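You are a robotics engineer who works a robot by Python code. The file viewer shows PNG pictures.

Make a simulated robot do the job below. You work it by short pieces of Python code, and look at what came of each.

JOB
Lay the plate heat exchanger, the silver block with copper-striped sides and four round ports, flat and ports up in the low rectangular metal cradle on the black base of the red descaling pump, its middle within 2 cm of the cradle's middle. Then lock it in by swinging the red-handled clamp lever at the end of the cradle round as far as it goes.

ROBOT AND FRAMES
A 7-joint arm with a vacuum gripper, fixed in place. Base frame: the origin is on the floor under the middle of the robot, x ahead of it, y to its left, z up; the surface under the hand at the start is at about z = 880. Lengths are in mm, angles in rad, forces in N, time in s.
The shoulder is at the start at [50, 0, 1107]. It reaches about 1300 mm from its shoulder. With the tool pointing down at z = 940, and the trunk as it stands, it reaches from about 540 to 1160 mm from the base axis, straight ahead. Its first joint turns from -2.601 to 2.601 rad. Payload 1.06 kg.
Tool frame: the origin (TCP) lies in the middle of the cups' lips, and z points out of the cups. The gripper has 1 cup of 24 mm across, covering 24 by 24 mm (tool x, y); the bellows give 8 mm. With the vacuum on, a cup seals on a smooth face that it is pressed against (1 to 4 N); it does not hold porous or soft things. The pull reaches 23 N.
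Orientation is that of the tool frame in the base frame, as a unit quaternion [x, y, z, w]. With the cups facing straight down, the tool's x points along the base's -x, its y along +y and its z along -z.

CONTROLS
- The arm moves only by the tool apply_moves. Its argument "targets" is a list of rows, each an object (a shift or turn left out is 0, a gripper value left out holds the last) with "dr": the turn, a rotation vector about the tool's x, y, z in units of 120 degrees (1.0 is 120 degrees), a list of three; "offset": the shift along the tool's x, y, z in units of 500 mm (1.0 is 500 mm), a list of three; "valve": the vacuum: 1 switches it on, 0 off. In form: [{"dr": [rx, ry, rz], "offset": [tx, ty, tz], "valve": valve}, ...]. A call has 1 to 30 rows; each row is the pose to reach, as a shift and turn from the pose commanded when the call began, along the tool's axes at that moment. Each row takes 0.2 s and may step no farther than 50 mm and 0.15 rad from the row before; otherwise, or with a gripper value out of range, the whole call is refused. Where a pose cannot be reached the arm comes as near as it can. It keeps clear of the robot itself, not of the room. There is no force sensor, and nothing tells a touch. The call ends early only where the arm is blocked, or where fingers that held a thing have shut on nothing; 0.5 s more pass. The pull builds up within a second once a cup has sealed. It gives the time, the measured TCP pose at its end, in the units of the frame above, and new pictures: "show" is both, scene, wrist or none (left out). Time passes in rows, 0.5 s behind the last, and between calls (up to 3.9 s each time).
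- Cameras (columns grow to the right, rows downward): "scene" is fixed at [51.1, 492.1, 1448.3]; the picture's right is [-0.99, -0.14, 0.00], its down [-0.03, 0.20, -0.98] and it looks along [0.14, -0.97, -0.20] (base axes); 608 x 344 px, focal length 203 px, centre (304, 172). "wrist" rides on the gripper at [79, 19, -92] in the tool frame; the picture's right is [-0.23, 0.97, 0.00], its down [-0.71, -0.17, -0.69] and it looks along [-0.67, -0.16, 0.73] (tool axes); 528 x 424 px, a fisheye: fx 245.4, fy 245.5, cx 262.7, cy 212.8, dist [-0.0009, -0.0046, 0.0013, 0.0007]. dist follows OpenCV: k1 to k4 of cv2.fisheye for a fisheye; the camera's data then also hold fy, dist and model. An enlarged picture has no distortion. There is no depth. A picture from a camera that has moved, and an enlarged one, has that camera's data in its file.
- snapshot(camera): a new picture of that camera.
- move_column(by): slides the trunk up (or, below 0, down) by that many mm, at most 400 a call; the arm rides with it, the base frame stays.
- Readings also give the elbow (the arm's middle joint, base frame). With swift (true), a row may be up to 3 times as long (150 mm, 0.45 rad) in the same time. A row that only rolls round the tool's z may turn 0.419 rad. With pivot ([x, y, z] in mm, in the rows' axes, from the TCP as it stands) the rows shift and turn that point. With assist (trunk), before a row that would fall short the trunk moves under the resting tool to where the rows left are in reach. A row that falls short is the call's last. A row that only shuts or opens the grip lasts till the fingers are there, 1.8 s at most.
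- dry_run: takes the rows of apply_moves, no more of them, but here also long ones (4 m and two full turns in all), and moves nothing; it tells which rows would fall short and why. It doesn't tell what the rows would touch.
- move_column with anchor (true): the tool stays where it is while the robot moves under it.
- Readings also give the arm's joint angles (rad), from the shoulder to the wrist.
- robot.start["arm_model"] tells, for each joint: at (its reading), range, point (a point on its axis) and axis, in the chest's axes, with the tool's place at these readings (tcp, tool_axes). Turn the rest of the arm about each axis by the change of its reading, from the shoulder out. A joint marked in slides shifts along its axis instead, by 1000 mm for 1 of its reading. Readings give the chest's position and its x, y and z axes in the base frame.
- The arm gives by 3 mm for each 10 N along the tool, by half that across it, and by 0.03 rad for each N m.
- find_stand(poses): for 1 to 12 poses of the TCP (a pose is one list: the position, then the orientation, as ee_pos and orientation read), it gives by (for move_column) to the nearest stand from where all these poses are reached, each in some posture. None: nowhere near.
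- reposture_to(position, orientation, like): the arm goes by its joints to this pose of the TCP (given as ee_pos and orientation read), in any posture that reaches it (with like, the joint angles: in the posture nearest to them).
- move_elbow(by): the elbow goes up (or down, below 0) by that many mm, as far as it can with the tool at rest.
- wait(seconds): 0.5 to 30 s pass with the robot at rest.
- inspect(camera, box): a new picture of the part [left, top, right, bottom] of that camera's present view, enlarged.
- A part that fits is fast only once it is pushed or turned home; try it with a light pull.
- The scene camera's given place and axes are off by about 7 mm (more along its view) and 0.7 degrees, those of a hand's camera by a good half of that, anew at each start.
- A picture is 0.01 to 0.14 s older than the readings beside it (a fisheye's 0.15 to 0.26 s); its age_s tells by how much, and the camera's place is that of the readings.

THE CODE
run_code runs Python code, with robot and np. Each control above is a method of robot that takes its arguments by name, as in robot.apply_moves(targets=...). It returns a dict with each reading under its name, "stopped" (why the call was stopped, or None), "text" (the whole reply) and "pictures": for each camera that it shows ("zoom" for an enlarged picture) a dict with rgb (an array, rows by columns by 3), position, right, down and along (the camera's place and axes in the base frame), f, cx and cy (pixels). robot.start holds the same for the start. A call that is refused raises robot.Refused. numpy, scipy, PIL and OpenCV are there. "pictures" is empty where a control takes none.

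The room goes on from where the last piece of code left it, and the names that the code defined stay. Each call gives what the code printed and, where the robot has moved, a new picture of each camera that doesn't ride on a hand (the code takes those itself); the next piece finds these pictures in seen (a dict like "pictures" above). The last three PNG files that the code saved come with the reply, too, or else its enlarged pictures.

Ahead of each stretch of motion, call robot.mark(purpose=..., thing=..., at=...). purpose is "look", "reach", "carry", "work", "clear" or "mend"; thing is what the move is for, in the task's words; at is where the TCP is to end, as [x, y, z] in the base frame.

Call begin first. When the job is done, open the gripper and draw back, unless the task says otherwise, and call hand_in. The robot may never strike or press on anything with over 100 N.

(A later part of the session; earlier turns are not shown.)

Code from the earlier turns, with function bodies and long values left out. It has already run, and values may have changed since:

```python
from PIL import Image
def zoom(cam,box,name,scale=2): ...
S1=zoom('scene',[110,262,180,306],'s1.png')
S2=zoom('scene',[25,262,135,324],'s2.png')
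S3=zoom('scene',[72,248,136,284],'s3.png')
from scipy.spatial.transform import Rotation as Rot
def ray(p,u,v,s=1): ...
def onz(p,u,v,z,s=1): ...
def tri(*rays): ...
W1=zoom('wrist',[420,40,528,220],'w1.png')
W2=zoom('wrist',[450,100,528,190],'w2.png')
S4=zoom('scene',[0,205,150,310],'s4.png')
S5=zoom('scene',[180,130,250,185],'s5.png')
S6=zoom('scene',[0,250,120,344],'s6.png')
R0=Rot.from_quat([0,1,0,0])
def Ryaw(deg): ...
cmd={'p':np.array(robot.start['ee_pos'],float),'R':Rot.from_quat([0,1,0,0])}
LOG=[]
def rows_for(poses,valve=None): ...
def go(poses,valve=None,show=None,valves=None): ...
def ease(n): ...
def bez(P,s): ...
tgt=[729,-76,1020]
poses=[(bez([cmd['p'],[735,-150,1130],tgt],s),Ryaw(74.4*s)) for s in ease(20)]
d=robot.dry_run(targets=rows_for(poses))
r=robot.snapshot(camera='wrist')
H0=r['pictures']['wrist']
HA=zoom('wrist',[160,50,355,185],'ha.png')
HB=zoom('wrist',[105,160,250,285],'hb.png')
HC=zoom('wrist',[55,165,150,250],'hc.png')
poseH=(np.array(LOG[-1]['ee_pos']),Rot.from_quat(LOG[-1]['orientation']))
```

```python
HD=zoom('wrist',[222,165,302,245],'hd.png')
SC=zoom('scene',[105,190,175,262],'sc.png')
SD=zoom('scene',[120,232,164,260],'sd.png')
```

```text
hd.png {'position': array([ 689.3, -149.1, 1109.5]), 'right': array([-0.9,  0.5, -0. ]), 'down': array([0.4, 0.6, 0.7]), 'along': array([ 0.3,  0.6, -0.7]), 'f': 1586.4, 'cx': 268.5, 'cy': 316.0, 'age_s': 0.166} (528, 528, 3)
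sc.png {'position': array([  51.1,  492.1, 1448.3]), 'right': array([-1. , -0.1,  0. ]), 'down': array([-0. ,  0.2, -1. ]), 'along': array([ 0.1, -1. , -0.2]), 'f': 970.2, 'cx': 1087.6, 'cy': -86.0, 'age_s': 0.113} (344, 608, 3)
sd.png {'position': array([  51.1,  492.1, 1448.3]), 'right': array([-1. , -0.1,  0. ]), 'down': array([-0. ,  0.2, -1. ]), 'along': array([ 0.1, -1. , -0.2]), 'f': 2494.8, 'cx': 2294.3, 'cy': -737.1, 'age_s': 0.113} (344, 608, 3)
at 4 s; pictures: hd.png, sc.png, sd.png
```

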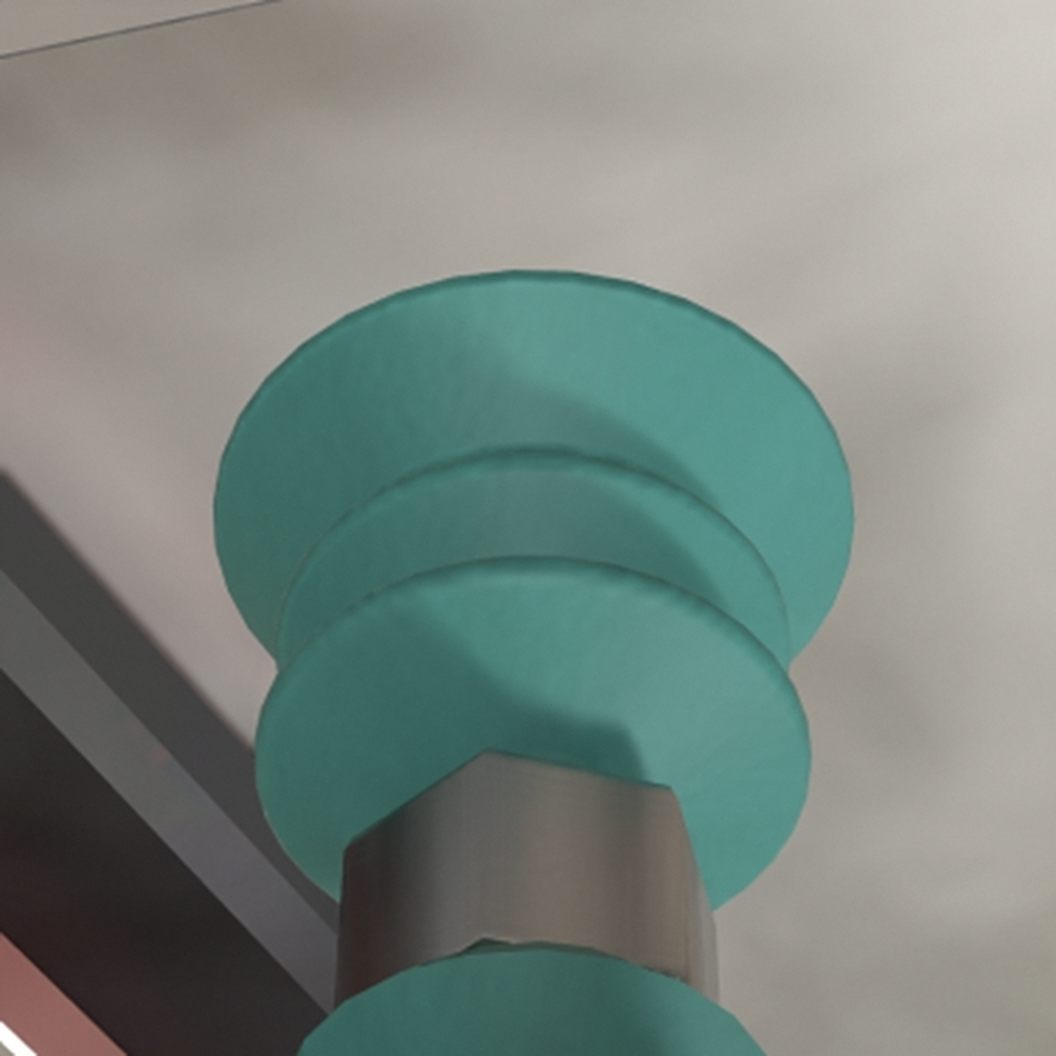

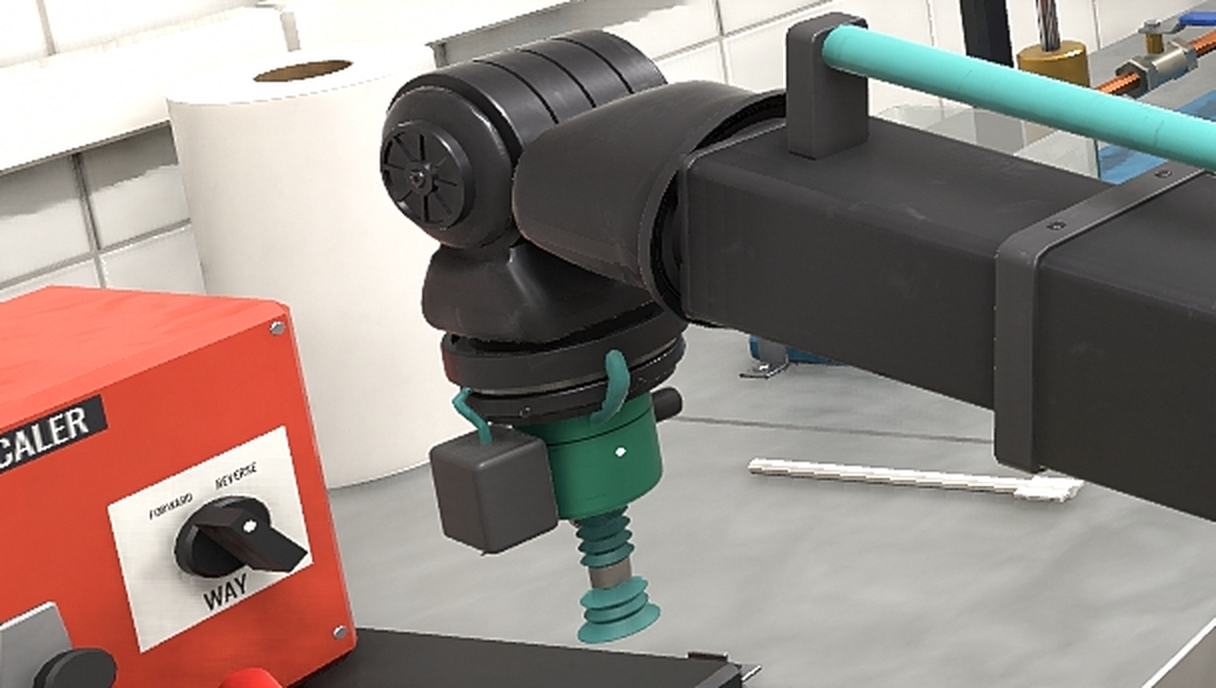

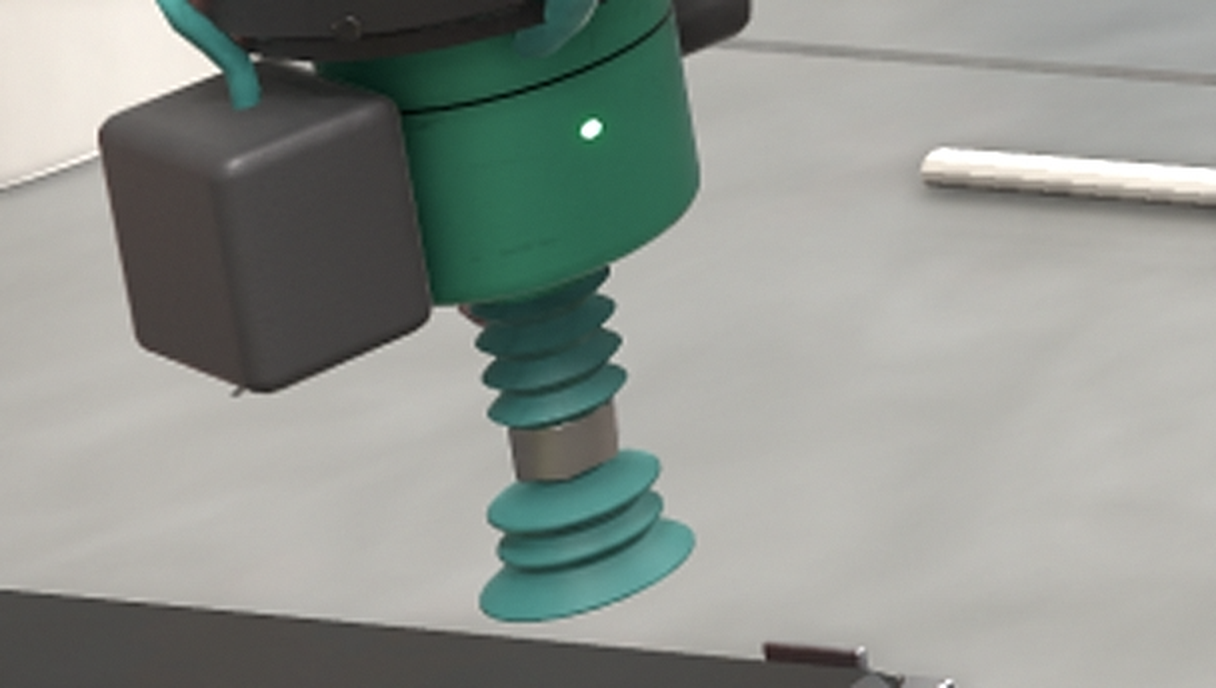

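```python
from scipy.optimize import least_squares
for p in (S1,S2,S3,S4,S5,S6,SC,SD): p['cam']='s'; p['k']=None
for p in (W1,W2): p['cam']='w'; p['k']=0
for p in (H0,HA,HB,HC,HD): p['cam']='w'; p['k']=1
def camRT(p,cs,cw,ck):
    M=np.array([p['right'],p['down'],p['along']],float).T
    U,_,Vt=np.linalg.svd(M); M=U@Vt
    c=np.array(cs if p['cam']=='s' else cw)
    if p['k'] is not None and p['k']<len(ck): c=c+ck[p['k']]
    return np.array(p['position'],float)+M@c[:3], M@Rot.from_rotvec(c[3:]/1000).as_matrix()
def proj(p,X,cal,s=2):
    o,M=camRT(p,*cal); x=M.T@(np.array(X,float)-o)
    if p.get('model')=='fisheye':
        rr=np.hypot(x[0],x[1]); th=np.arctan2(rr,x[2]); k=p['dist']
        td=th*(1+k[0]*th**2+k[1]*th**4+k[2]*th**6+k[3]*th**8)
        uv=np.array([p['cx']+p['f']*td*x[0]/rr,p['cy']+p['fy']*td*x[1]/rr])
    else: uv=np.array([p['cx']+p['f']*x[0]/x[2],p['cy']+p['f']*x[1]/x[2]])
    return (uv+0.5)*s-0.5
def cray(p,u,v,s=2):
    o,M=camRT(p,*CAL); q=dict(p); q['position']=o; q['right'],q['down'],q['along']=M.T
    return ray(q,u,v,s)
def conz(p,u,v,z,s=2):
    o,d=cray(p,u,v,s); return o+d*(z-o[2])/d[2]
OBS={
 'pA':[(S1,553,139),(W2,823,631),(HA,208,619)],
 'pB':[(S1,376,236),(W2,899,634),(HA,293,797)],
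 'pC':[(S1,673,381),(HA,865,670)],
 'pD':[(S1,847,271),(HA,857,454)],
 'eA':[(S1,588,95),(W2,748,674),(HA,89,541)],
 'eB':[(S1,258,277),(W2,878,681),(HA,259,867)],
 'eC':[(S1,640,474),(HA,950,723)],
 'eD':[(S1,966,261),(HA,956,308)],
 'bA':[(W2,670,669),(HA,148,476)],
 'bD':[(S1,987,399),(HA,896,266)],
 'c1':[(S2,1022,171),(W2,737,779),(HB,458,232)],
 'c2':[(S2,810,148),(HB,133,421)],
 'c3':[(S2,148,553),(HB,720,839),(W2,958,866)],
 'c4':[(S2,407,593),(HB,997,740)],
 'hub':[(S3,716,424),(W2,709,870),(HC,808,470)],
 'hs':[(S3,637,345),(HC,490,484)],
}
tcp0=np.array(robot.start['ee_pos'])
FIX=[(SD,587,570,poseH[0]+[0,0,0.5]),(S5,510,646,tcp0+[0,0,.5])]
rim=[(214,510),(853,510),(533,270),(300,339),(770,340),(240,607),(829,610)]
NK=2
def solve(extra=None,verbose=True):
    names=list(OBS)
    x0=np.concatenate([np.zeros(12+6*NK)]+[tri(*[ray(p,u,v,2) for p,u,v in OBS[n]])[0] for n in names])
    def unpack(x):
        return (x[:6],x[6:12],x[12:12+6*NK].reshape(-1,6)),dict(zip(names,x[12+6*NK:].reshape(-1,3)))
    def res(x):
        cal,P=unpack(x); r=[]
        for n in names:
            for p,u,v in OBS[n]: r+=list((proj(p,P[n],cal)-[u,v])/2)
        for p,u,v,X in FIX: r+=list((proj(p,X,cal)-[u,v])/3)
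        o,M=camRT(HD,*cal); q=dict(HD); q['position']=o; q['right'],q['down'],q['along']=M.T
        for u,v in rim:
            X=onz(q,u,v,poseH[0][2]+0.3,2); r.append((np.linalg.norm((X-poseH[0])[:2])-12)/0.3)
        r+=list(cal[0]/[5,5,8,9,9,9])+list(cal[1]/[3,3,3,5,5,5])+list((cal[2]/[.4,.4,.4,1.2,1.2,1.2]).ravel())
        for g in (['pA','pB','pC','pD'],['eA','eB','eC','eD'],['c1','c2','c3','c4'],['bA','bD']):
            z=np.array([P[n][2] for n in g]); r+=list((z-z.mean())/0.3)
        r+=list((P['bA']-P['eA'])[:2]/0.5)+list((P['bD']-P['eD'])[:2]/0.5)
        r.append((P['bA'][2]-880)/5)
        if extra: r+=extra(cal,P)
        return np.array(r)
    s=least_squares(res,x0,loss='soft_l1',f_scale=2)
    cal,P=unpack(s.x)
    sd=np.sqrt(np.diag(np.linalg.inv(s.jac.T@s.jac))); _,SDv=unpack(sd)
    if verbose:
        print('cost',s.cost,cal)
        for n in names: print(n,P[n],'sd',SDv[n],[np.round(proj(p,P[n],cal)-[u,v],1).tolist() for p,u,v in OBS[n]])
    return cal,P
CAL,P=solve()
def rect(a,b,c,d):
    l=((a-d)+(b-c))/2; w=((b-a)+(c-d))/2
    print('centre',(a+b+c+d)/4,'L',np.linalg.norm(l).round(1),'W',np.linalg.norm(w).round(1),'ang',np.degrees(np.arctan2(l[1],l[0])).round(2),np.degrees(np.arctan2(w[1],w[0])).round(2))
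rect(*[P[n] for n in('eA','eB','eC','eD')]); rect(*[P[n] for n in('pA','pB','pC','pD')]); rect(*[P[n] for n in('c1','c2','c3','c4')])
```

```text
cost 35.85189542393779 (array([ -2.8, -11.2,  -5.6,   3.1,  -0.1,  -1.1]), array([ 1.1,  3.1, -1.9,  2.1, -0.9, -4.1]), array([[-0. , -0.2,  0. ,  0.2,  0.4, -1.3],
       [ 0.1,  0.2, -0. , -0.1, -0.5,  1. ]]))
pA [ 783.  -112.9  923.1] sd [0.5 0.5 0.7] [[0.1, -0.4], [-0.2, 0.4], [0.4, 0.1]]
pB [792.9 -76.3 923.2] sd [0.6 0.5 0.7] [[0.6, 0.1], [-1.1, 0.9], [1.0, 0.7]]
pC [681.8 -45.4 923. ] sd [0.4 0.5 0.6] [[0.5, -0.4], [-0.0, 0.8]]
pD [671.4 -81.8 923.1] sd [0.4 0.4 0.6] [[0.6, 0.2], [-0.2, 0.3]]
eA [ 794.1 -133.   919.2] sd [0.6 0.5 0.7] [[0.9, 0.8], [-2.4, -1.6], [-0.9, 1.0]]
eB [813.2 -64.7 919.1] sd [0.7 0.6 0.7] [[-0.2, -0.5], [-1.0, -1.3], [0.2, 0.4]]
eC [670.2 -24.6 919. ] sd [0.5 0.5 0.6] [[-0.7, -1.2], [0.7, 0.1]]
eD [651.2 -92.9 919.2] sd [0.4 0.4 0.7] [[-2.2, 0.2], [-0.2, -1.9]]
bA [ 794.2 -133.2  881. ] sd [0.6 0.6 0.8] [[-0.9, -0.2], [1.2, 0.3]]
bD [651.3 -93.3 880.9] sd [0.5 0.4 0.8] [[-1.8, -0.1], [1.4, -0.3]]
c1 [857.1 -81.4 910.3] sd [0.9 0.6 0.9] [[0.2, 1.2], [12.9, 2.4], [-1.0, -0.9]]
c2 [943.  -80.6 910.5] sd [1.3 0.8 0.9] [[-1.2, 0.8], [-0.0, -1.5]]
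c3 [941.9  84.7 910.5] sd [1.4 1.1 0.9] [[0.6, 2.6], [-3.3, 0.4], [0.5, -4.4]]
c4 [855.9  83.8 910.3] sd [1.  0.9 0.9] [[-0.2, -1.3], [0.6, 0.7]]
hub [899.7 -91.2 929.4] sd [1.  0.7 0.8] [[0.7, 1.3], [1.0, 0.3], [-0.7, 0.4]]
hs [ 946.4 -112.6  927.7] sd [1.4 0.8 0.9] [[-0.4, -0.5], [0.2, -0.4]]
centre [732.1 -78.8 919.1] L 148.4 W 70.9 ang -15.66 74.43
centre [732.3 -79.1 923.1] L 115.6 W 37.9 ang -15.55 74.41
centre [899.5   1.6 910.4] L 165.3 W 85.9 ang -89.6 0.58
at 4 s; pictures: none, as the robot has not moved
```

```python
robot.mark(purpose='reach',thing='plate heat exchanger',at=[732.2,-79,914])
tgt=np.array([732.0,-78.2,914.0])
p0=cmd['p'].copy()
fr=[0.08,0.27,0.5,0.7,0.84,0.92,0.97,1.0]
poses=[(bez([p0,[tgt[0],tgt[1],967],tgt],s),Ryaw(74.4)) for s in fr]
r=go(poses,valves={5:1})
r=robot.wait(seconds=0.6); print(r['text'])
r=robot.snapshot(camera='wrist')
G0=r['pictures']['wrist']; Image.fromarray(G0['rgb']).resize((1056,848),Image.LANCZOS).save('g0.png')
poseG=(np.array(LOG[-1]['ee_pos']),Rot.from_quat(LOG[-1]['orientation']))
SG=zoom('scene',[110,256,180,300],'sg.png')
```

```text
time: 6.2
ee_pos: [730.8, -79.0, 919.7]
orientation: [-0.604, 0.797, -0.001, 0.001]
joint angles: [0.115, 1.576, 0.093, 0.113, 0.002, -1.574, -1.412]
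elbow: [634.6, -68.5, 1107.3]
joints allow a turn about the tool's z of: [4.363, -1.571]
trunk travel left (down, up): [-602.0, 108.0]
chest position: [-0.4, 0.6, 1108.5]
chest axes: [[1.0, 0.0, 0.001], [0.0, 1.0, -0.0002], [-0.001, 0.0002, 1.0]]
cmd [732.  -78.2 914. ] stopped None
time: 6.8
ee_pos: [731.6, -78.8, 917.5]
orientation: [-0.604, 0.797, 0.0, 0.001]
joint angles: [0.115, 1.576, 0.093, 0.113, 0.002, -1.574, -1.412]
elbow: [634.6, -68.5, 1110.5]
trunk travel left (down, up): [-602.0, 108.0]
chest position: [-0.2, 0.5, 1108.2]
chest axes: [[1.0, 0.0, 0.0008], [0.0, 1.0, -0.0001], [-0.0008, 0.0001, 1.0]]
sg.png {'position': array([  51.1,  492.1, 1448.3]), 'right': array([-1. , -0.1,  0. ]), 'down': array([-0. ,  0.2, -1. ]), 'along': array([ 0.1, -1. , -0.2]), 'f': 1587.6, 'cx': 1547.1, 'cy': -656.7, 'age_s': 0.081} (344, 608, 3)
at 7 s; pictures: scene, g0.png, sg.png
```

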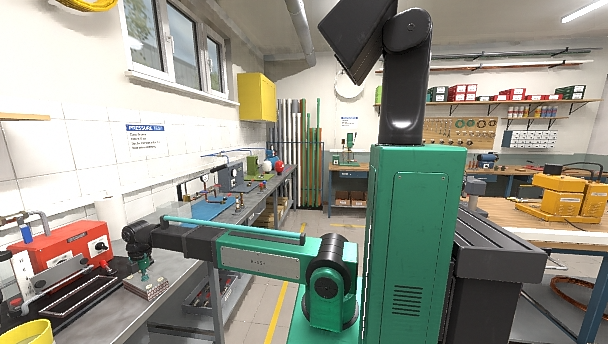

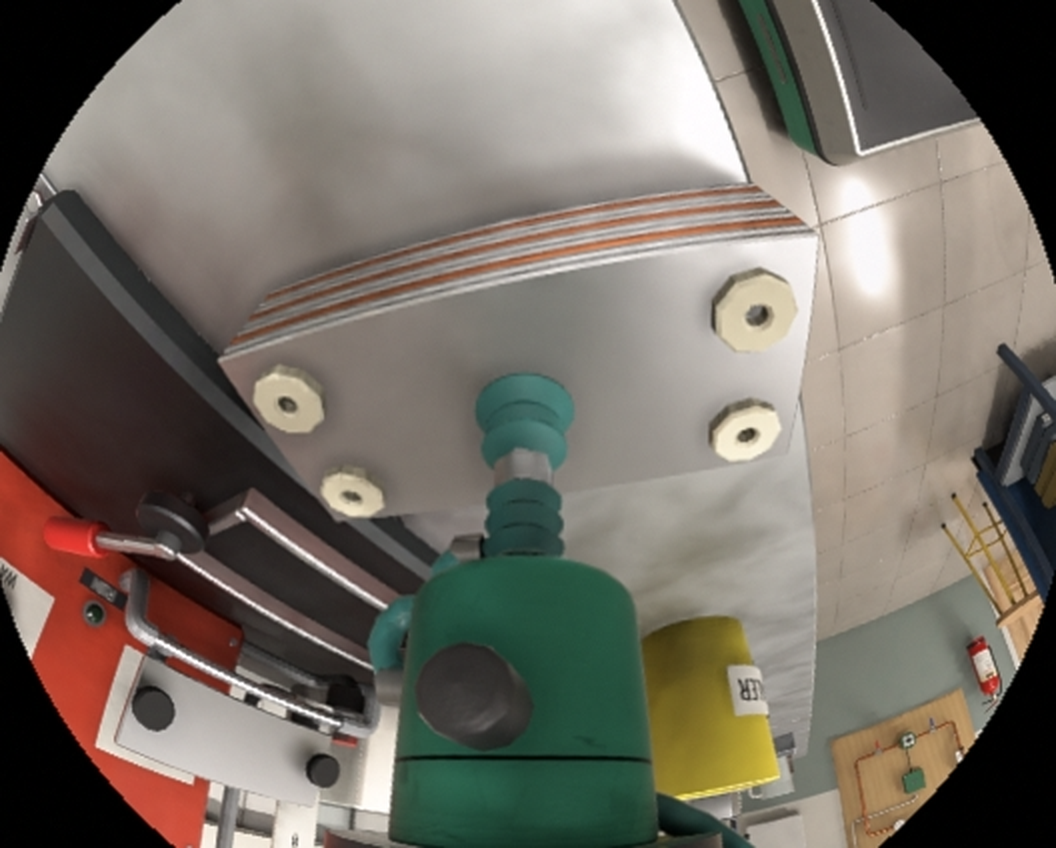

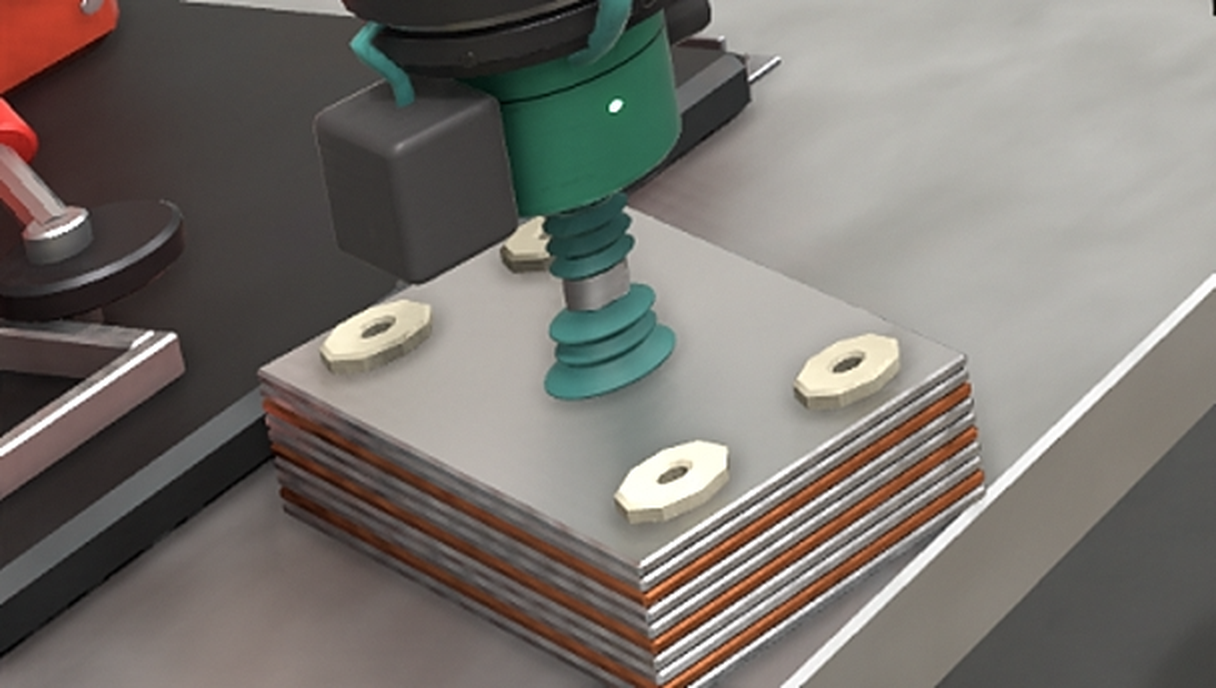

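```python
G0['cam']='w';G0['k']=2; SG['cam']='s';SG['k']=None
for n,uv in dict(pA=(288,404),pB=(353,497),pC=(747,435),pD=(758,314),eA=(219,360),eD=(817,233),bD=(751,183),hub=(165,548)).items(): print(n,proj(G0,P[n],CAL),uv)
print('pad1',tri(cray(H0,209,541),cray(G0,154,709),cray(S4,554,368)))
print('pad2',tri(cray(H0,346,628),cray(G0,323,770),cray(S4,267,518)))
print('plate top r',tri(cray(H0,169,580),cray(G0,116,744),cray(S4,540,316)))
print('plate top l',tri(cray(H0,335,668),cray(S4,196,483)))
print('rod r',tri(cray(HB,62,672),cray(S2,712,68)))
print('rod l',tri(cray(HB,603,988),cray(S2,152,378)))
print('hose bend',tri(cray(HC,585,750),cray(S3,395,345)))
print('way dot',tri(cray(H0,68,479),cray(S4,672,262),cray(W1,668,979)))
print('pump screw low',tri(cray(H0,79,357),cray(S4,732,335),cray(W1,492,956)))
print('pump screw top-left',tri(cray(H0,215,708),cray(S4,268,298)))
GA=zoom('wrist',[100,80,420,270],'ga.png'); GA['cam']='w';GA['k']=2
GB=zoom('wrist',[15,230,150,340],'gb.png'); GB['cam']='w';GB['k']=2
```

```text
pA [286.6 405. ] (288, 404)
pB [351.2 495.5] (353, 497)
pC [739.9 432.9] (747, 435)
pD [748.7 314.1] (758, 314)
eA [218.9 362.5] (219, 360)
eD [809.  234.4] (817, 233)
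bD [745.3 183.5] (751, 183)
hub [166.3 551.2] (165, 548)
pad1 (array([948.4, -54.5, 990.1]), [1.1, 0.9, 0.5])
pad2 (array([948.8,  61. , 989.5]), [0.9, 0.5, 0.4])
plate top r (array([ 964.8,  -63.4, 1016.7]), [1.2, 0.7, 1.4])
plate top l (array([ 964.8,   71.2, 1014.7]), [0.5, 0.5])
rod r (array([949.7, -63.7, 955.1]), [0.9, 0.9])
rod l (array([951.5,  70.6, 954.2]), [0.1, 0.1])
hose bend (array([954.1, -78. , 951.8]), [0.0, 0.0])
way dot (array([ 983. , -142.3, 1000.3]), [0.6, 0.4, 0.9])
pump screw low (array([1012.4, -187.3,  916.2]), [0.3, 0.2, 0.2])
pump screw top-left (array([1009.9,   11.1, 1068.5]), [0.7, 0.7])
ga.png {'position': array([ 690.5, -150.8, 1009.6]), 'right': array([-0.9,  0.5, -0. ]), 'down': array([0.4, 0.6, 0.7]), 'along': array([ 0.3,  0.6, -0.7]), 'f': 301.8, 'cx': 270.2, 'cy': 331.7, 'age_s': 0.167} (528, 528, 3)
gb.png {'position': array([ 690.5, -150.8, 1009.6]), 'right': array([-0.9,  0.5, -0. ]), 'down': array([0.4, 0.6, 0.7]), 'along': array([ 0.3,  0.6, -0.7]), 'f': 255.2, 'cx': 547.0, 'cy': -19.4, 'age_s': 0.167} (528, 528, 3)
at 7 s; pictures: ga.png, gb.png
```

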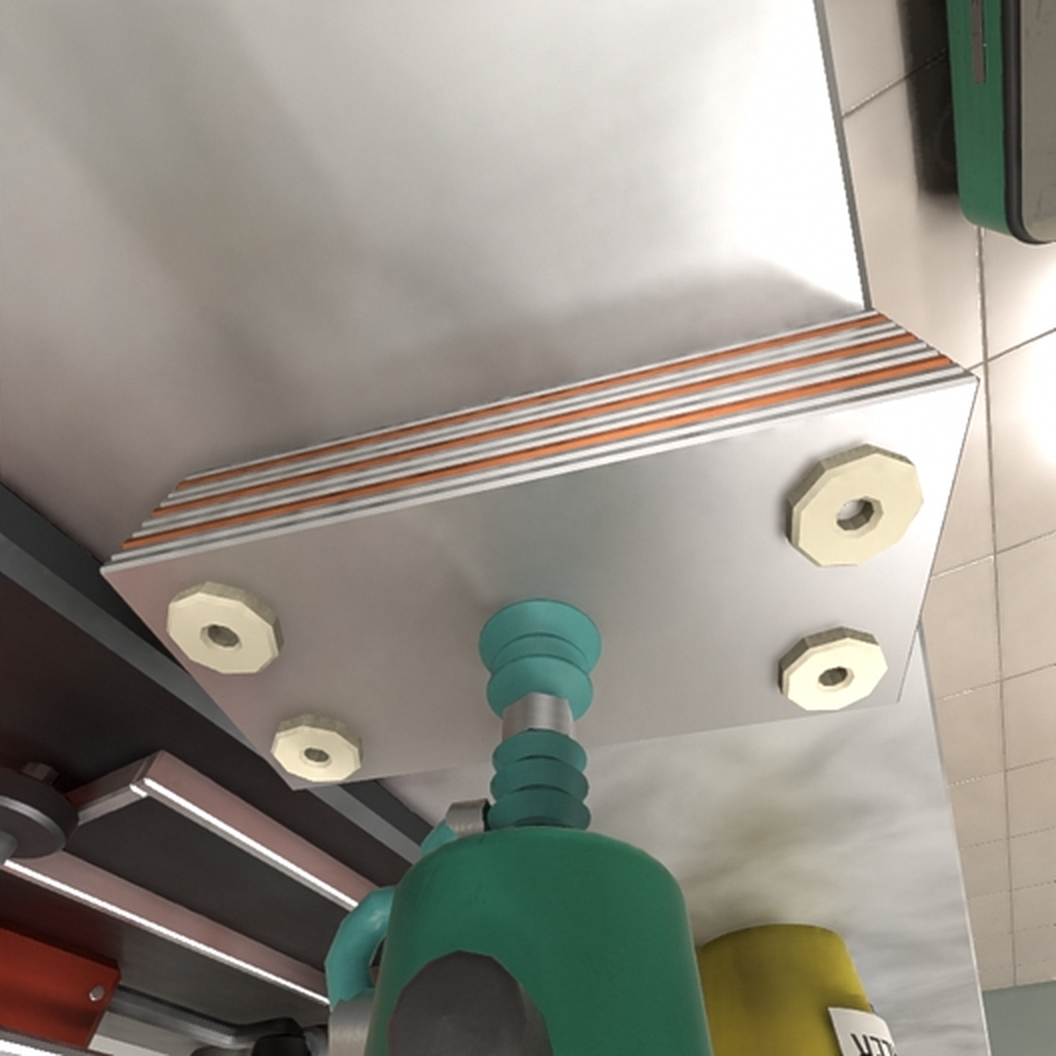

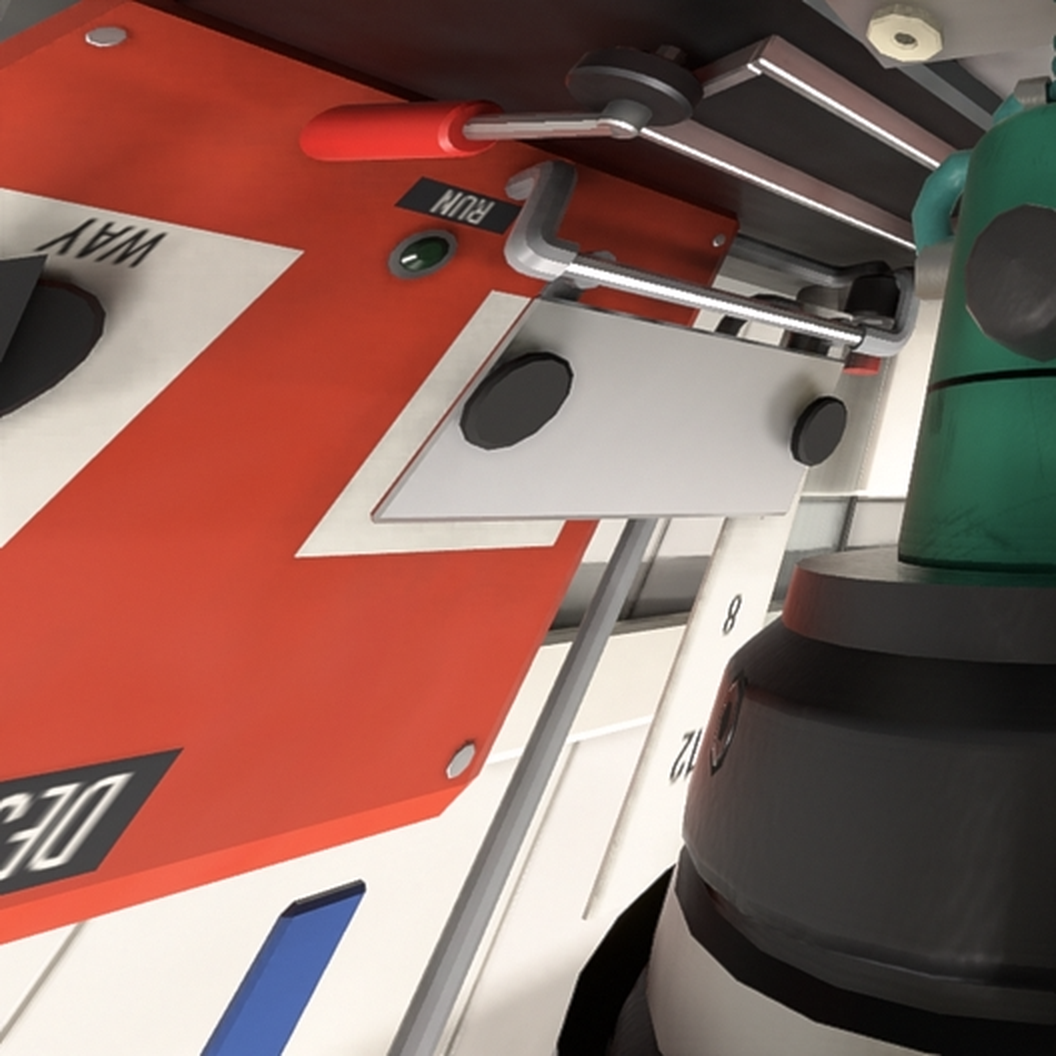

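```python
NK=3
for n,uv in dict(pA=(221,635),pB=(317,755),pC=(834,677),pD=(855,513),eA=(100,571),eD=(979,380),bD=(875,309),bA=(188,474),eB=(294,789),eC=(899,702),c1=(144,783)).items(): OBS[n].append((GA,*uv))
OBS['c1']=[o for o in OBS['c1'] if o[0] is not W2]
OBS['hub'].append((GB,622,127)); OBS['hs'].append((GB,470,129))
OBS['scr']=[(GB,106,37),(H0,79,357),(S3,760,158),(W1,492,956)]
OBS['scr2']=[(GB,461,760),(H0,215,708),(S4,268,298)]
OBS['lab']=[(GB,303,252),(HC,127,751),(S3,365,197)]
CAL,P=solve()
rect(*[P[n] for n in('eA','eB','eC','eD')]); rect(*[P[n] for n in('pA','pB','pC','pD')]); rect(*[P[n] for n in('c1','c2','c3','c4')])
def toolray(p,u,v,pose):
    o,d=cray(p,u,v); return pose[1].inv().apply(o-pose[0]),pose[1].inv().apply(d)
pose0=(tcp0,R0)
# box outer face, symmetric about tool y=0
for a,b in (((137,345),(262,394)),((98,130),(228,165))):
    ra=toolray(SD,*a,poseH); rb=toolray(SD,*b,poseH)
    f=lambda t:(ra[0]+t[0]*ra[1])-(rb[0]+t[1]*rb[1])*[1,-1,1]
    s=least_squares(f,[950,950]); print(ra[0]+s.x[0]*ra[1],rb[0]+s.x[1]*rb[1])
print(tri(toolray(SD,262,394,poseH),toolray(S5,394,532,pose0)))
print(tri(toolray(SD,228,165,poseH),toolray(S5,388,460,pose0)))
print(tri(toolray(SD,432,320,poseH),toolray(S5,438,536,pose0)))
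```

```text
cost 42.599646800669056 (array([-4. , -8.6, -4.3,  4.9,  0. , -0.1]), array([ 0.4,  2.9, -1.3,  1.2,  0.8, -4.8]), array([[ 0. , -0.2, -0. ,  0.5,  0.8, -1.3],
       [ 0.6,  0.3, -0.9, -0.1, -0.9,  2.5],
       [-0.6, -0.1,  1. , -0.3,  0.1, -0.9]]))
pA [ 782.7 -113.   923.4] sd [0.5 0.4 0.6] [[0.3, -0.3], [0.6, 1.0], [-0.0, -0.4], [0.3, 0.6]]
pB [792.6 -76.4 923.5] sd [0.5 0.5 0.6] [[0.7, 0.2], [-0.4, 1.5], [1.1, 0.2], [-0.3, 0.3]]
pC [681.5 -45.3 923.5] sd [0.4 0.5 0.6] [[0.3, -0.3], [0.9, 1.4], [-0.9, -1.5]]
pD [671.2 -81.8 923.5] sd [0.4 0.4 0.6] [[0.8, 0.1], [-0.1, 0.6], [-0.1, -0.1]]
eA [ 793.8 -133.   919.6] sd [0.5 0.4 0.6] [[1.2, 1.0], [-1.6, -1.2], [-1.3, 0.4], [0.3, 0.5]]
eB [812.8 -64.9 919.5] sd [0.6 0.5 0.6] [[-0.1, -0.3], [-0.7, -0.7], [0.0, -0.3], [0.2, 1.1]]
eC [669.9 -24.6 919.4] sd [0.4 0.5 0.6] [[-0.4, -1.1], [1.0, -0.3], [-0.5, 0.8]]
eD [651.  -92.8 919.6] sd [0.4 0.4 0.6] [[-2.0, 0.3], [0.7, -0.8], [-0.7, -1.3]]
bA [ 793.9 -133.3  881.4] sd [0.6 0.5 0.8] [[-0.1, -0.1], [0.8, -0.7], [-0.1, 1.6]]
bD [651.  -93.1 881.5] sd [0.4 0.4 0.7] [[-1.2, 0.2], [2.7, 0.1], [-1.7, -0.4]]
c1 [856.3 -81.4 911.5] sd [0.7 0.6 0.7] [[-0.0, 0.0], [-0.7, 1.0], [1.1, -3.5]]
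c2 [941.8 -80.7 911.4] sd [1.1 0.8 0.7] [[-0.8, 0.4], [-0.0, -0.9]]
c3 [940.8  84.2 911.4] sd [1.1 1.  0.7] [[0.4, 1.5], [-2.9, 0.5], [0.8, -4.0]]
c4 [855.2  83.3 911.1] sd [0.8 0.9 0.7] [[-0.6, -2.6], [1.1, 0.7]]
hub [899.  -91.3 929.7] sd [0.8 0.6 0.7] [[0.5, 2.6], [1.4, 0.3], [0.2, -0.2], [-3.7, 1.1]]
hs [ 945.5 -112.7  928.3] sd [1.1 0.7 0.7] [[0.1, -0.6], [-1.1, -0.3], [3.6, 0.6]]
scr [1009.8 -187.3  916.8] sd [1.5 1.  0.9] [[-0.3, -1.3], [-0.2, -1.0], [-1.0, -0.5], [1.3, -1.8]]
scr2 [1008.9   11.  1068.1] sd [1.4 0.9 0.9] [[-0.5, 0.4], [0.2, 0.0], [0.1, 2.3]]
lab [1008.1 -113.7  956.3] sd [1.3 0.8 0.7] [[1.8, 0.8], [-0.9, -0.1], [0.3, 0.1]]
centre [731.9 -78.8 919.5] L 148.4 W 70.7 ang -15.75 74.44
centre [732.  -79.1 923.5] L 115.5 W 37.9 ang -15.65 74.58
centre [898.5   1.4 911.4] L 164.8 W 85.6 ang -89.63 0.53
[-40.1 -15.1 -55. ] [-40.1  15.1 -55.1]
[-40.1 -14.7 -87.6] [-39.1  14.7 -88.6]
(array([-41.3,  17.8, -55.6]), [0.8, 0.8])
(array([-40.5,  17.8, -88.7]), [1.1, 1.1])
(array([-20.6,  16.5, -54.5]), [1.2, 1.2])
at 7 s; pictures: none, as the robot has not moved
```

```python
def sm(x): x=np.clip(x,0,1); return x*x*(3-2*x)
p0=cmd['p'].copy(); tgt=np.array([898.3,2.0,966])
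poses=[(bez([p0,p0+[0,0,75],[745,-50,1040],[885,2,1010],tgt],s),Ryaw(74.4-74.0*sm((t-0.2)/0.6))) for s,t in zip(ease(26),np.arange(1,27)/26)]
for p,R in poses:
    c=np.array([p+R.apply([a*35.5,b*74.3,38]) for a in(-1,1) for b in(-1,1)])
    assert c[:,0].max()<937,(p,c)
    if c[:,0].max()>825: assert c[0,2]>925
print(max((a[1].inv()*b[1]).magnitude() for a,b in zip(poses[:-1],poses[1:])))
robot.mark(purpose='carry',thing='plate heat exchanger',at=[898.5,1.4,938])
r=go(poses)
r=robot.snapshot(camera='wrist')
K0=r['pictures']['wrist']; Image.fromarray(K0['rgb']).resize((1056,848),Image.LANCZOS).save('k0.png')
poseK=(np.array(r['ee_pos']),Rot.from_quat(r['orientation'])) if 'ee_pos' in r else (np.array(LOG[-1]['ee_pos']),Rot.from_quat(LOG[-1]['orientation']))
print(r['text'])
KA=zoom('wrist',[100,60,420,270],'ka.png')
SK=zoom('scene',[20,250,135,324],'sk.png')
```

```text
0.12350648754419326
time: 12.6
ee_pos: [898.4, 1.2, 965.4]
orientation: [-0.005, 1.0, 0.0, 0.0]
joint angles: [-0.002, 1.63, 0.175, 0.195, 0.0, -1.63, -0.009]
elbow: [798.2, 1.1, 1151.9]
joints allow a turn about the tool's z of: [2.967, -2.967]
trunk travel left (down, up): [-602.0, 108.0]
chest position: [1.4, 0.5, 1107.9]
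chest axes: [[1.0, 0.0, -0.0005], [0.0, 1.0, 0.0], [0.0005, 0.0, 1.0]]
cmd [898.3   2.  966. ] stopped None
taken
ka.png {'position': array([ 819.5,   17.7, 1056. ]), 'right': array([0.2, 1. , 0. ]), 'down': array([ 0.7, -0.2,  0.7]), 'along': array([ 0.7, -0.2, -0.7]), 'f': 287.3, 'cx': 270.3, 'cy': 350.3, 'age_s': 0.164} (528, 528, 3)
sk.png {'position': array([  51.1,  492.1, 1448.3]), 'right': array([-1. , -0.1,  0. ]), 'down': array([-0. ,  0.2, -1. ]), 'along': array([ 0.1, -1. , -0.2]), 'f': 944.0, 'cx': 1356.9, 'cy': -362.6, 'age_s': 0.078} (344, 608, 3)
at 13 s; pictures: scene, k0.png, ka.png, sk.png
```

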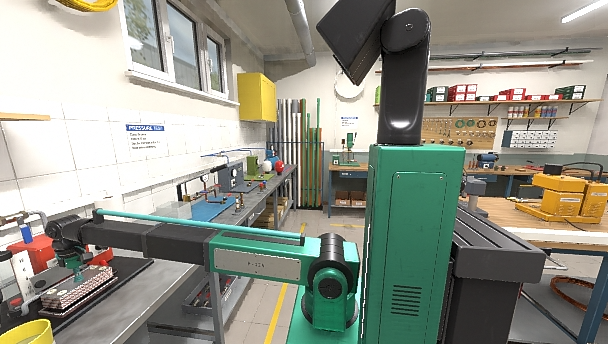

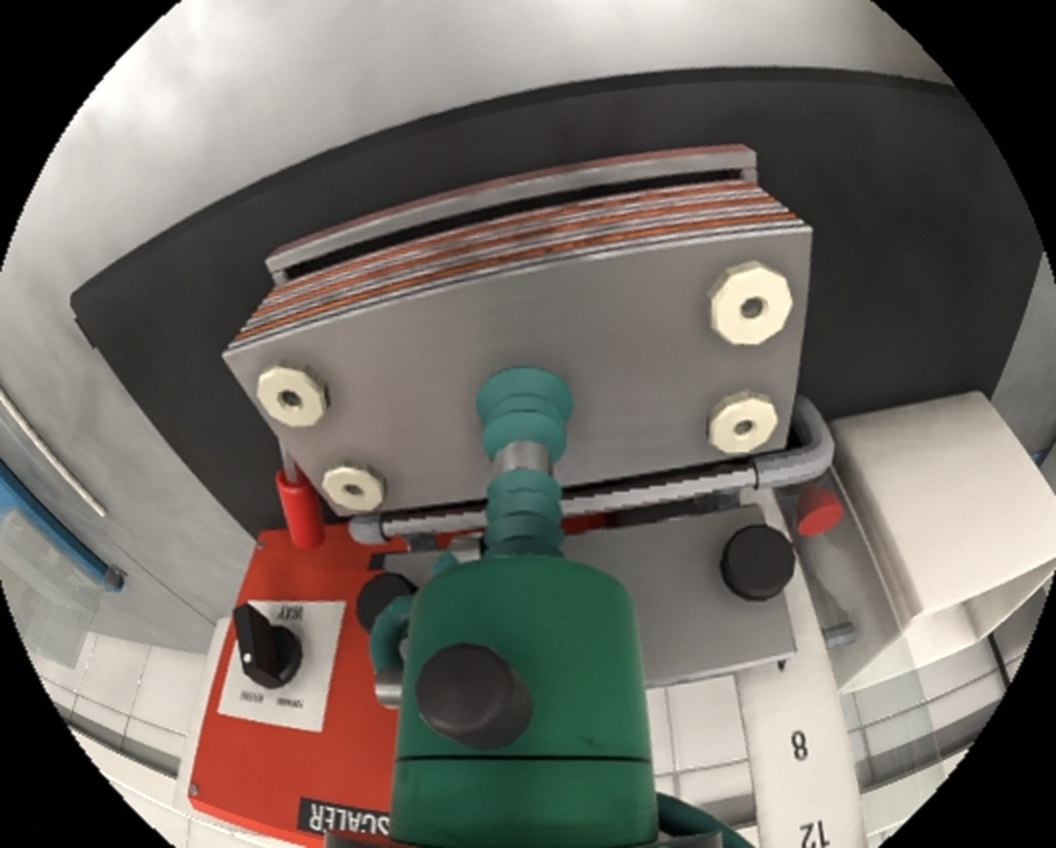

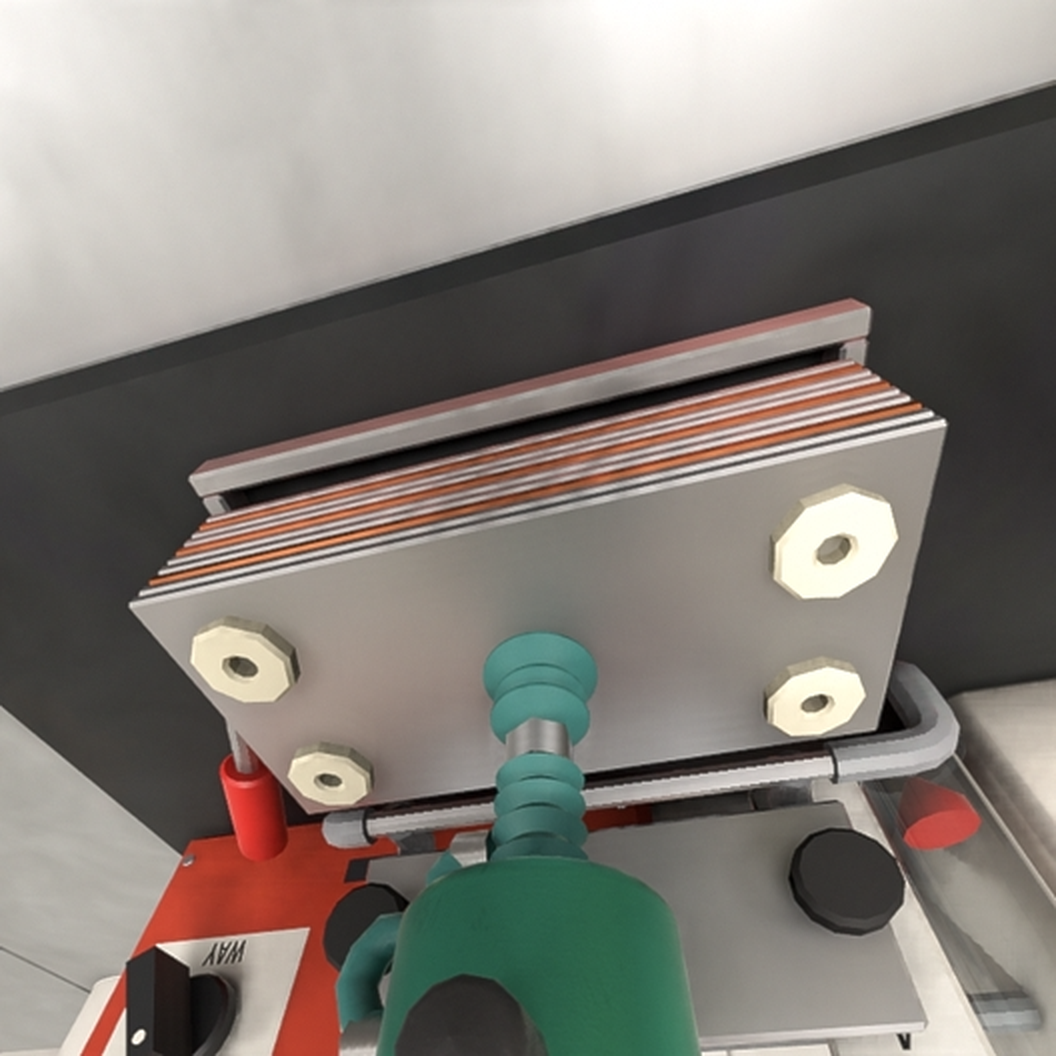

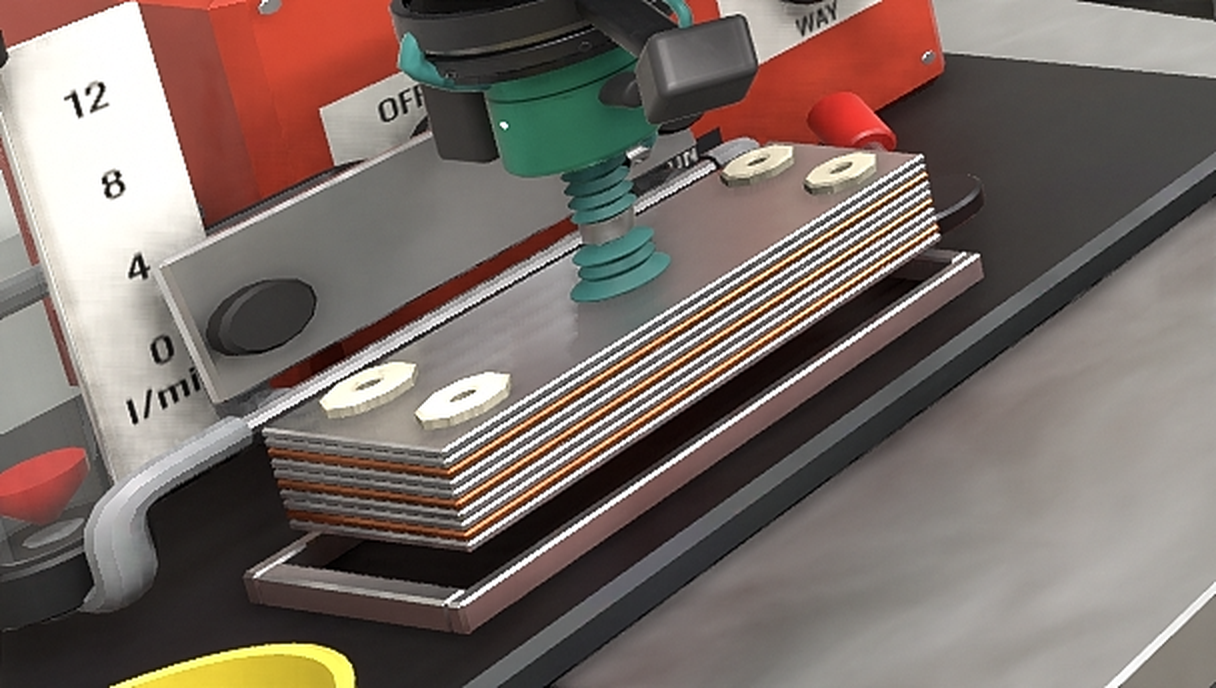

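```python
for p in (K0,KA): p['cam']='w';p['k']=3
SK['cam']='s';SK['k']=None
NK=4
OBS['c1'].append((KA,190,477)); OBS['c4'].append((KA,871,309))
OBS['scr'].append((KA,187,861))
OBS['lab'].append((KA,308,928))
OBS['qA']=[(KA,240,666),(SK,840,170)]
OBS['qB']=[(KA,328,780),(SK,758,161)]
OBS['qC']=[(KA,816,704),(SK,368,386)]
OBS['qD']=[(KA,835,548),(SK,463,396)]
OBS['kA']=[(KA,209,518),(SK,941,238)]
OBS['kD']=[(KA,853,361),(SK,471,549)]
OBS['tA']=[(KA,130,605),(SK,923,154)]
OBS['tD']=[(KA,947,423),(SK,444,453)]
OBS['f1']=[(KA,208,460),(SK,984,276)]
OBS['f4']=[(KA,851,298),(SK,469,633)]
CAL,P=solve()
rect(*[P[n] for n in('qA','qB','qC','qD')]); rect(*[P[n] for n in('c1','c2','c3','c4')])
print('inner',conz(KA,222,492,P['c1'][2]),conz(KA,840,343,P['c1'][2]))
```

```text
cost 56.98951347786914 (array([-6.3, -8. , -6.8,  4.9,  4.1,  1.3]), array([ 1. ,  2.4, -1.6,  2.1, -1.8, -3.8]), array([[ 0. , -0.2, -0.1,  0.4,  1. , -1.1],
       [ 0.4,  0.8, -0.8, -0.5, -2.1,  3.4],
       [-1.1,  0.3,  1. , -0.8, -0.5, -0.4],
       [ 0.3, -1.2, -0. ,  1.1,  1.1, -0.9]]))
pA [ 782.7 -113.5  923.5] sd [0.4 0.4 0.5] [[0.3, -0.1], [0.6, 0.8], [-0.2, -0.4], [0.2, 0.5]]
pB [792.8 -76.9 923.6] sd [0.5 0.4 0.5] [[0.7, 0.5], [-0.2, 1.4], [0.9, 0.2], [-0.4, 0.2]]
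pC [681.7 -45.4 923.5] sd [0.4 0.4 0.5] [[0.6, -0.3], [0.9, 1.4], [-1.1, -1.1]]
pD [671.3 -81.8 923.5] sd [0.4 0.4 0.5] [[1.1, 0.0], [-0.1, 0.5], [-0.2, 0.3]]
eA [ 793.7 -133.6  919.6] sd [0.5 0.4 0.5] [[1.1, 1.2], [-1.7, -1.3], [-1.5, 0.4], [0.3, 0.4]]
eB [813.  -65.5 919.5] sd [0.5 0.4 0.5] [[-0.0, 0.0], [-0.6, -0.6], [-0.1, -0.3], [0.1, 1.0]]
eC [670.2 -24.7 919.4] sd [0.4 0.4 0.5] [[-0.0, -1.1], [1.0, -0.2], [-0.6, 1.3]]
eD [651.  -92.8 919.6] sd [0.4 0.4 0.5] [[-1.7, 0.1], [0.6, -1.0], [-0.7, -0.8]]
bA [ 793.9 -133.9  881.5] sd [0.5 0.4 0.7] [[-0.4, -0.1], [0.9, -0.6], [0.0, 1.5]]
bD [651.1 -93.2 881.5] sd [0.4 0.4 0.6] [[-0.8, 0.1], [2.7, -0.0], [-1.6, 0.1]]
c1 [856.5 -82.1 911.5] sd [0.5 0.4 0.6] [[-0.0, 0.3], [-0.5, 1.0], [1.1, -3.7], [-0.2, 0.4]]
c2 [942.2 -81.9 911.5] sd [0.9 0.6 0.7] [[-0.9, 0.7], [-0.1, -1.2]]
c3 [941.7  83.2 911.4] sd [0.9 0.7 0.7] [[0.6, 2.0], [-3.0, 0.6], [0.9, -3.1]]
c4 [856.6  82.3 911.1] sd [0.6 0.6 0.7] [[-0.9, -3.1], [-1.8, 1.0], [0.6, -2.1]]
hub [899.1 -92.2 929.9] sd [0.7 0.5 0.6] [[0.6, 2.6], [1.5, 0.7], [0.3, -0.1], [-3.9, 1.0]]
hs [ 945.6 -113.8  928.6] sd [0.9 0.5 0.7] [[0.0, -0.7], [-1.0, -0.3], [3.3, 0.5]]
scr [1009.  -188.5  917.5] sd [1.2 0.8 0.8] [[-0.3, -1.2], [0.1, -1.0], [-0.3, -0.9], [1.7, -1.6], [1.8, 0.2]]
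scr2 [1009.1    9.8 1068.4] sd [1.2 0.8 0.8] [[-0.7, 0.4], [0.4, 0.1], [0.1, 2.8]]
lab [1007.9 -115.1  956.8] sd [1.  0.6 0.7] [[1.2, 0.8], [-0.6, -0.2], [0.7, -0.2], [1.6, 0.0]]
qA [878.7 -57.5 967.5] sd [1.4 1.4 1.6] [[1.2, -0.5], [0.9, -2.0]]
qB [916.5 -57.4 967.3] sd [3.3 2.4 2.7] [[0.9, -0.1], [0.7, -0.7]]
qC [916.9  58.3 966.1] sd [1.  0.6 0.9] [[-0.3, -0.7], [-0.7, -0.8]]
qD [878.6  57.9 966.3] sd [0.8 0.6 0.9] [[-0.0, -0.0], [-0.0, -0.0]]
kA [863.1 -74.8 924.4] sd [0.9 1.  1.4] [[0.2, -0.1], [0.2, -0.3]]
kD [862.1  74.2 924.6] sd [0.7 0.6 0.9] [[-0.5, -0.5], [-0.8, -0.4]]
tA [863.4 -74.6 962.3] sd [0.9 1.1 1.2] [[-0.4, 0.3], [-0.3, 1.0]]
tD [862.5  74.3 961.8] sd [0.7 0.6 0.8] [[-0.8, -0.9], [-1.9, -1.2]]
f1 [856.  -81.5 901.6] sd [0.9 1.  1.4] [[-0.9, 0.3], [-0.6, 1.0]]
f4 [856.6  82.2 900.6] sd [0.7 0.6 0.9] [[0.5, 0.4], [0.7, 0.3]]
centre [897.7   0.3 966.8] L 115.5 W 38.1 ang -90.07 0.37
centre [899.3   0.4 911.4] L 164.7 W 85.4 ang -89.95 0.37
inner [861.7 -76.3 911.5] [862.   76.4 911.5]
at 13 s; pictures: none, as the robot has not moved
```

```python
robot.mark(purpose='carry',thing='plate heat exchanger',at=[899.6,1.3,940])
p0=cmd['p'].copy(); tgt=np.array([899.6,2.1,939.0])
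poses=[(np.array([*(p0[:2]+(tgt[:2]-p0[:2])*min(1,s*4)),p0[2]+(tgt[2]-p0[2])*s]),Ryaw(0.4-0.15*min(1,s*4))) for s in ease(8)]
r=go(poses)
LA=zoom('wrist',[100,60,420,270],'la.png'); LA['cam']='w';LA['k']=9
SL=zoom('scene',[20,250,135,324],'sl.png'); SL['cam']='s';SL['k']=None
```

```text
time: 14.3
ee_pos: [900.0, 1.0, 941.2]
orientation: [0.0, 1.0, 0.0, 0.0]
joint angles: [-0.002, 1.602, 0.175, 0.195, 0.0, -1.602, 0.0]
elbow: [800.7, 4.7, 1130.8]
joints allow a turn about the tool's z of: [2.967, -2.967]
trunk travel left (down, up): [-602.0, 108.0]
chest position: [0.5, -0.4, 1108.1]
chest axes: [[1.0, 0.0, 0.0], [0.0, 1.0, 0.0], [0.0, 0.0, 1.0]]
cmd [899.6   2.1 939. ] stopped None
la.png {'position': array([ 820.2,   18.4, 1032.8]), 'right': array([0.2, 1. , 0. ]), 'down': array([ 0.7, -0.2,  0.7]), 'along': array([ 0.7, -0.2, -0.7]), 'f': 287.3, 'cx': 270.3, 'cy': 350.3, 'age_s': 0.175} (528, 528, 3)
sl.png {'position': array([  51.1,  492.1, 1448.3]), 'right': array([-1. , -0.1,  0. ]), 'down': array([-0. ,  0.2, -1. ]), 'along': array([ 0.1, -1. , -0.2]), 'f': 944.0, 'cx': 1356.9, 'cy': -362.6, 'age_s': 0.089} (344, 608, 3)
at 14 s; pictures: scene, la.png, sl.png
```

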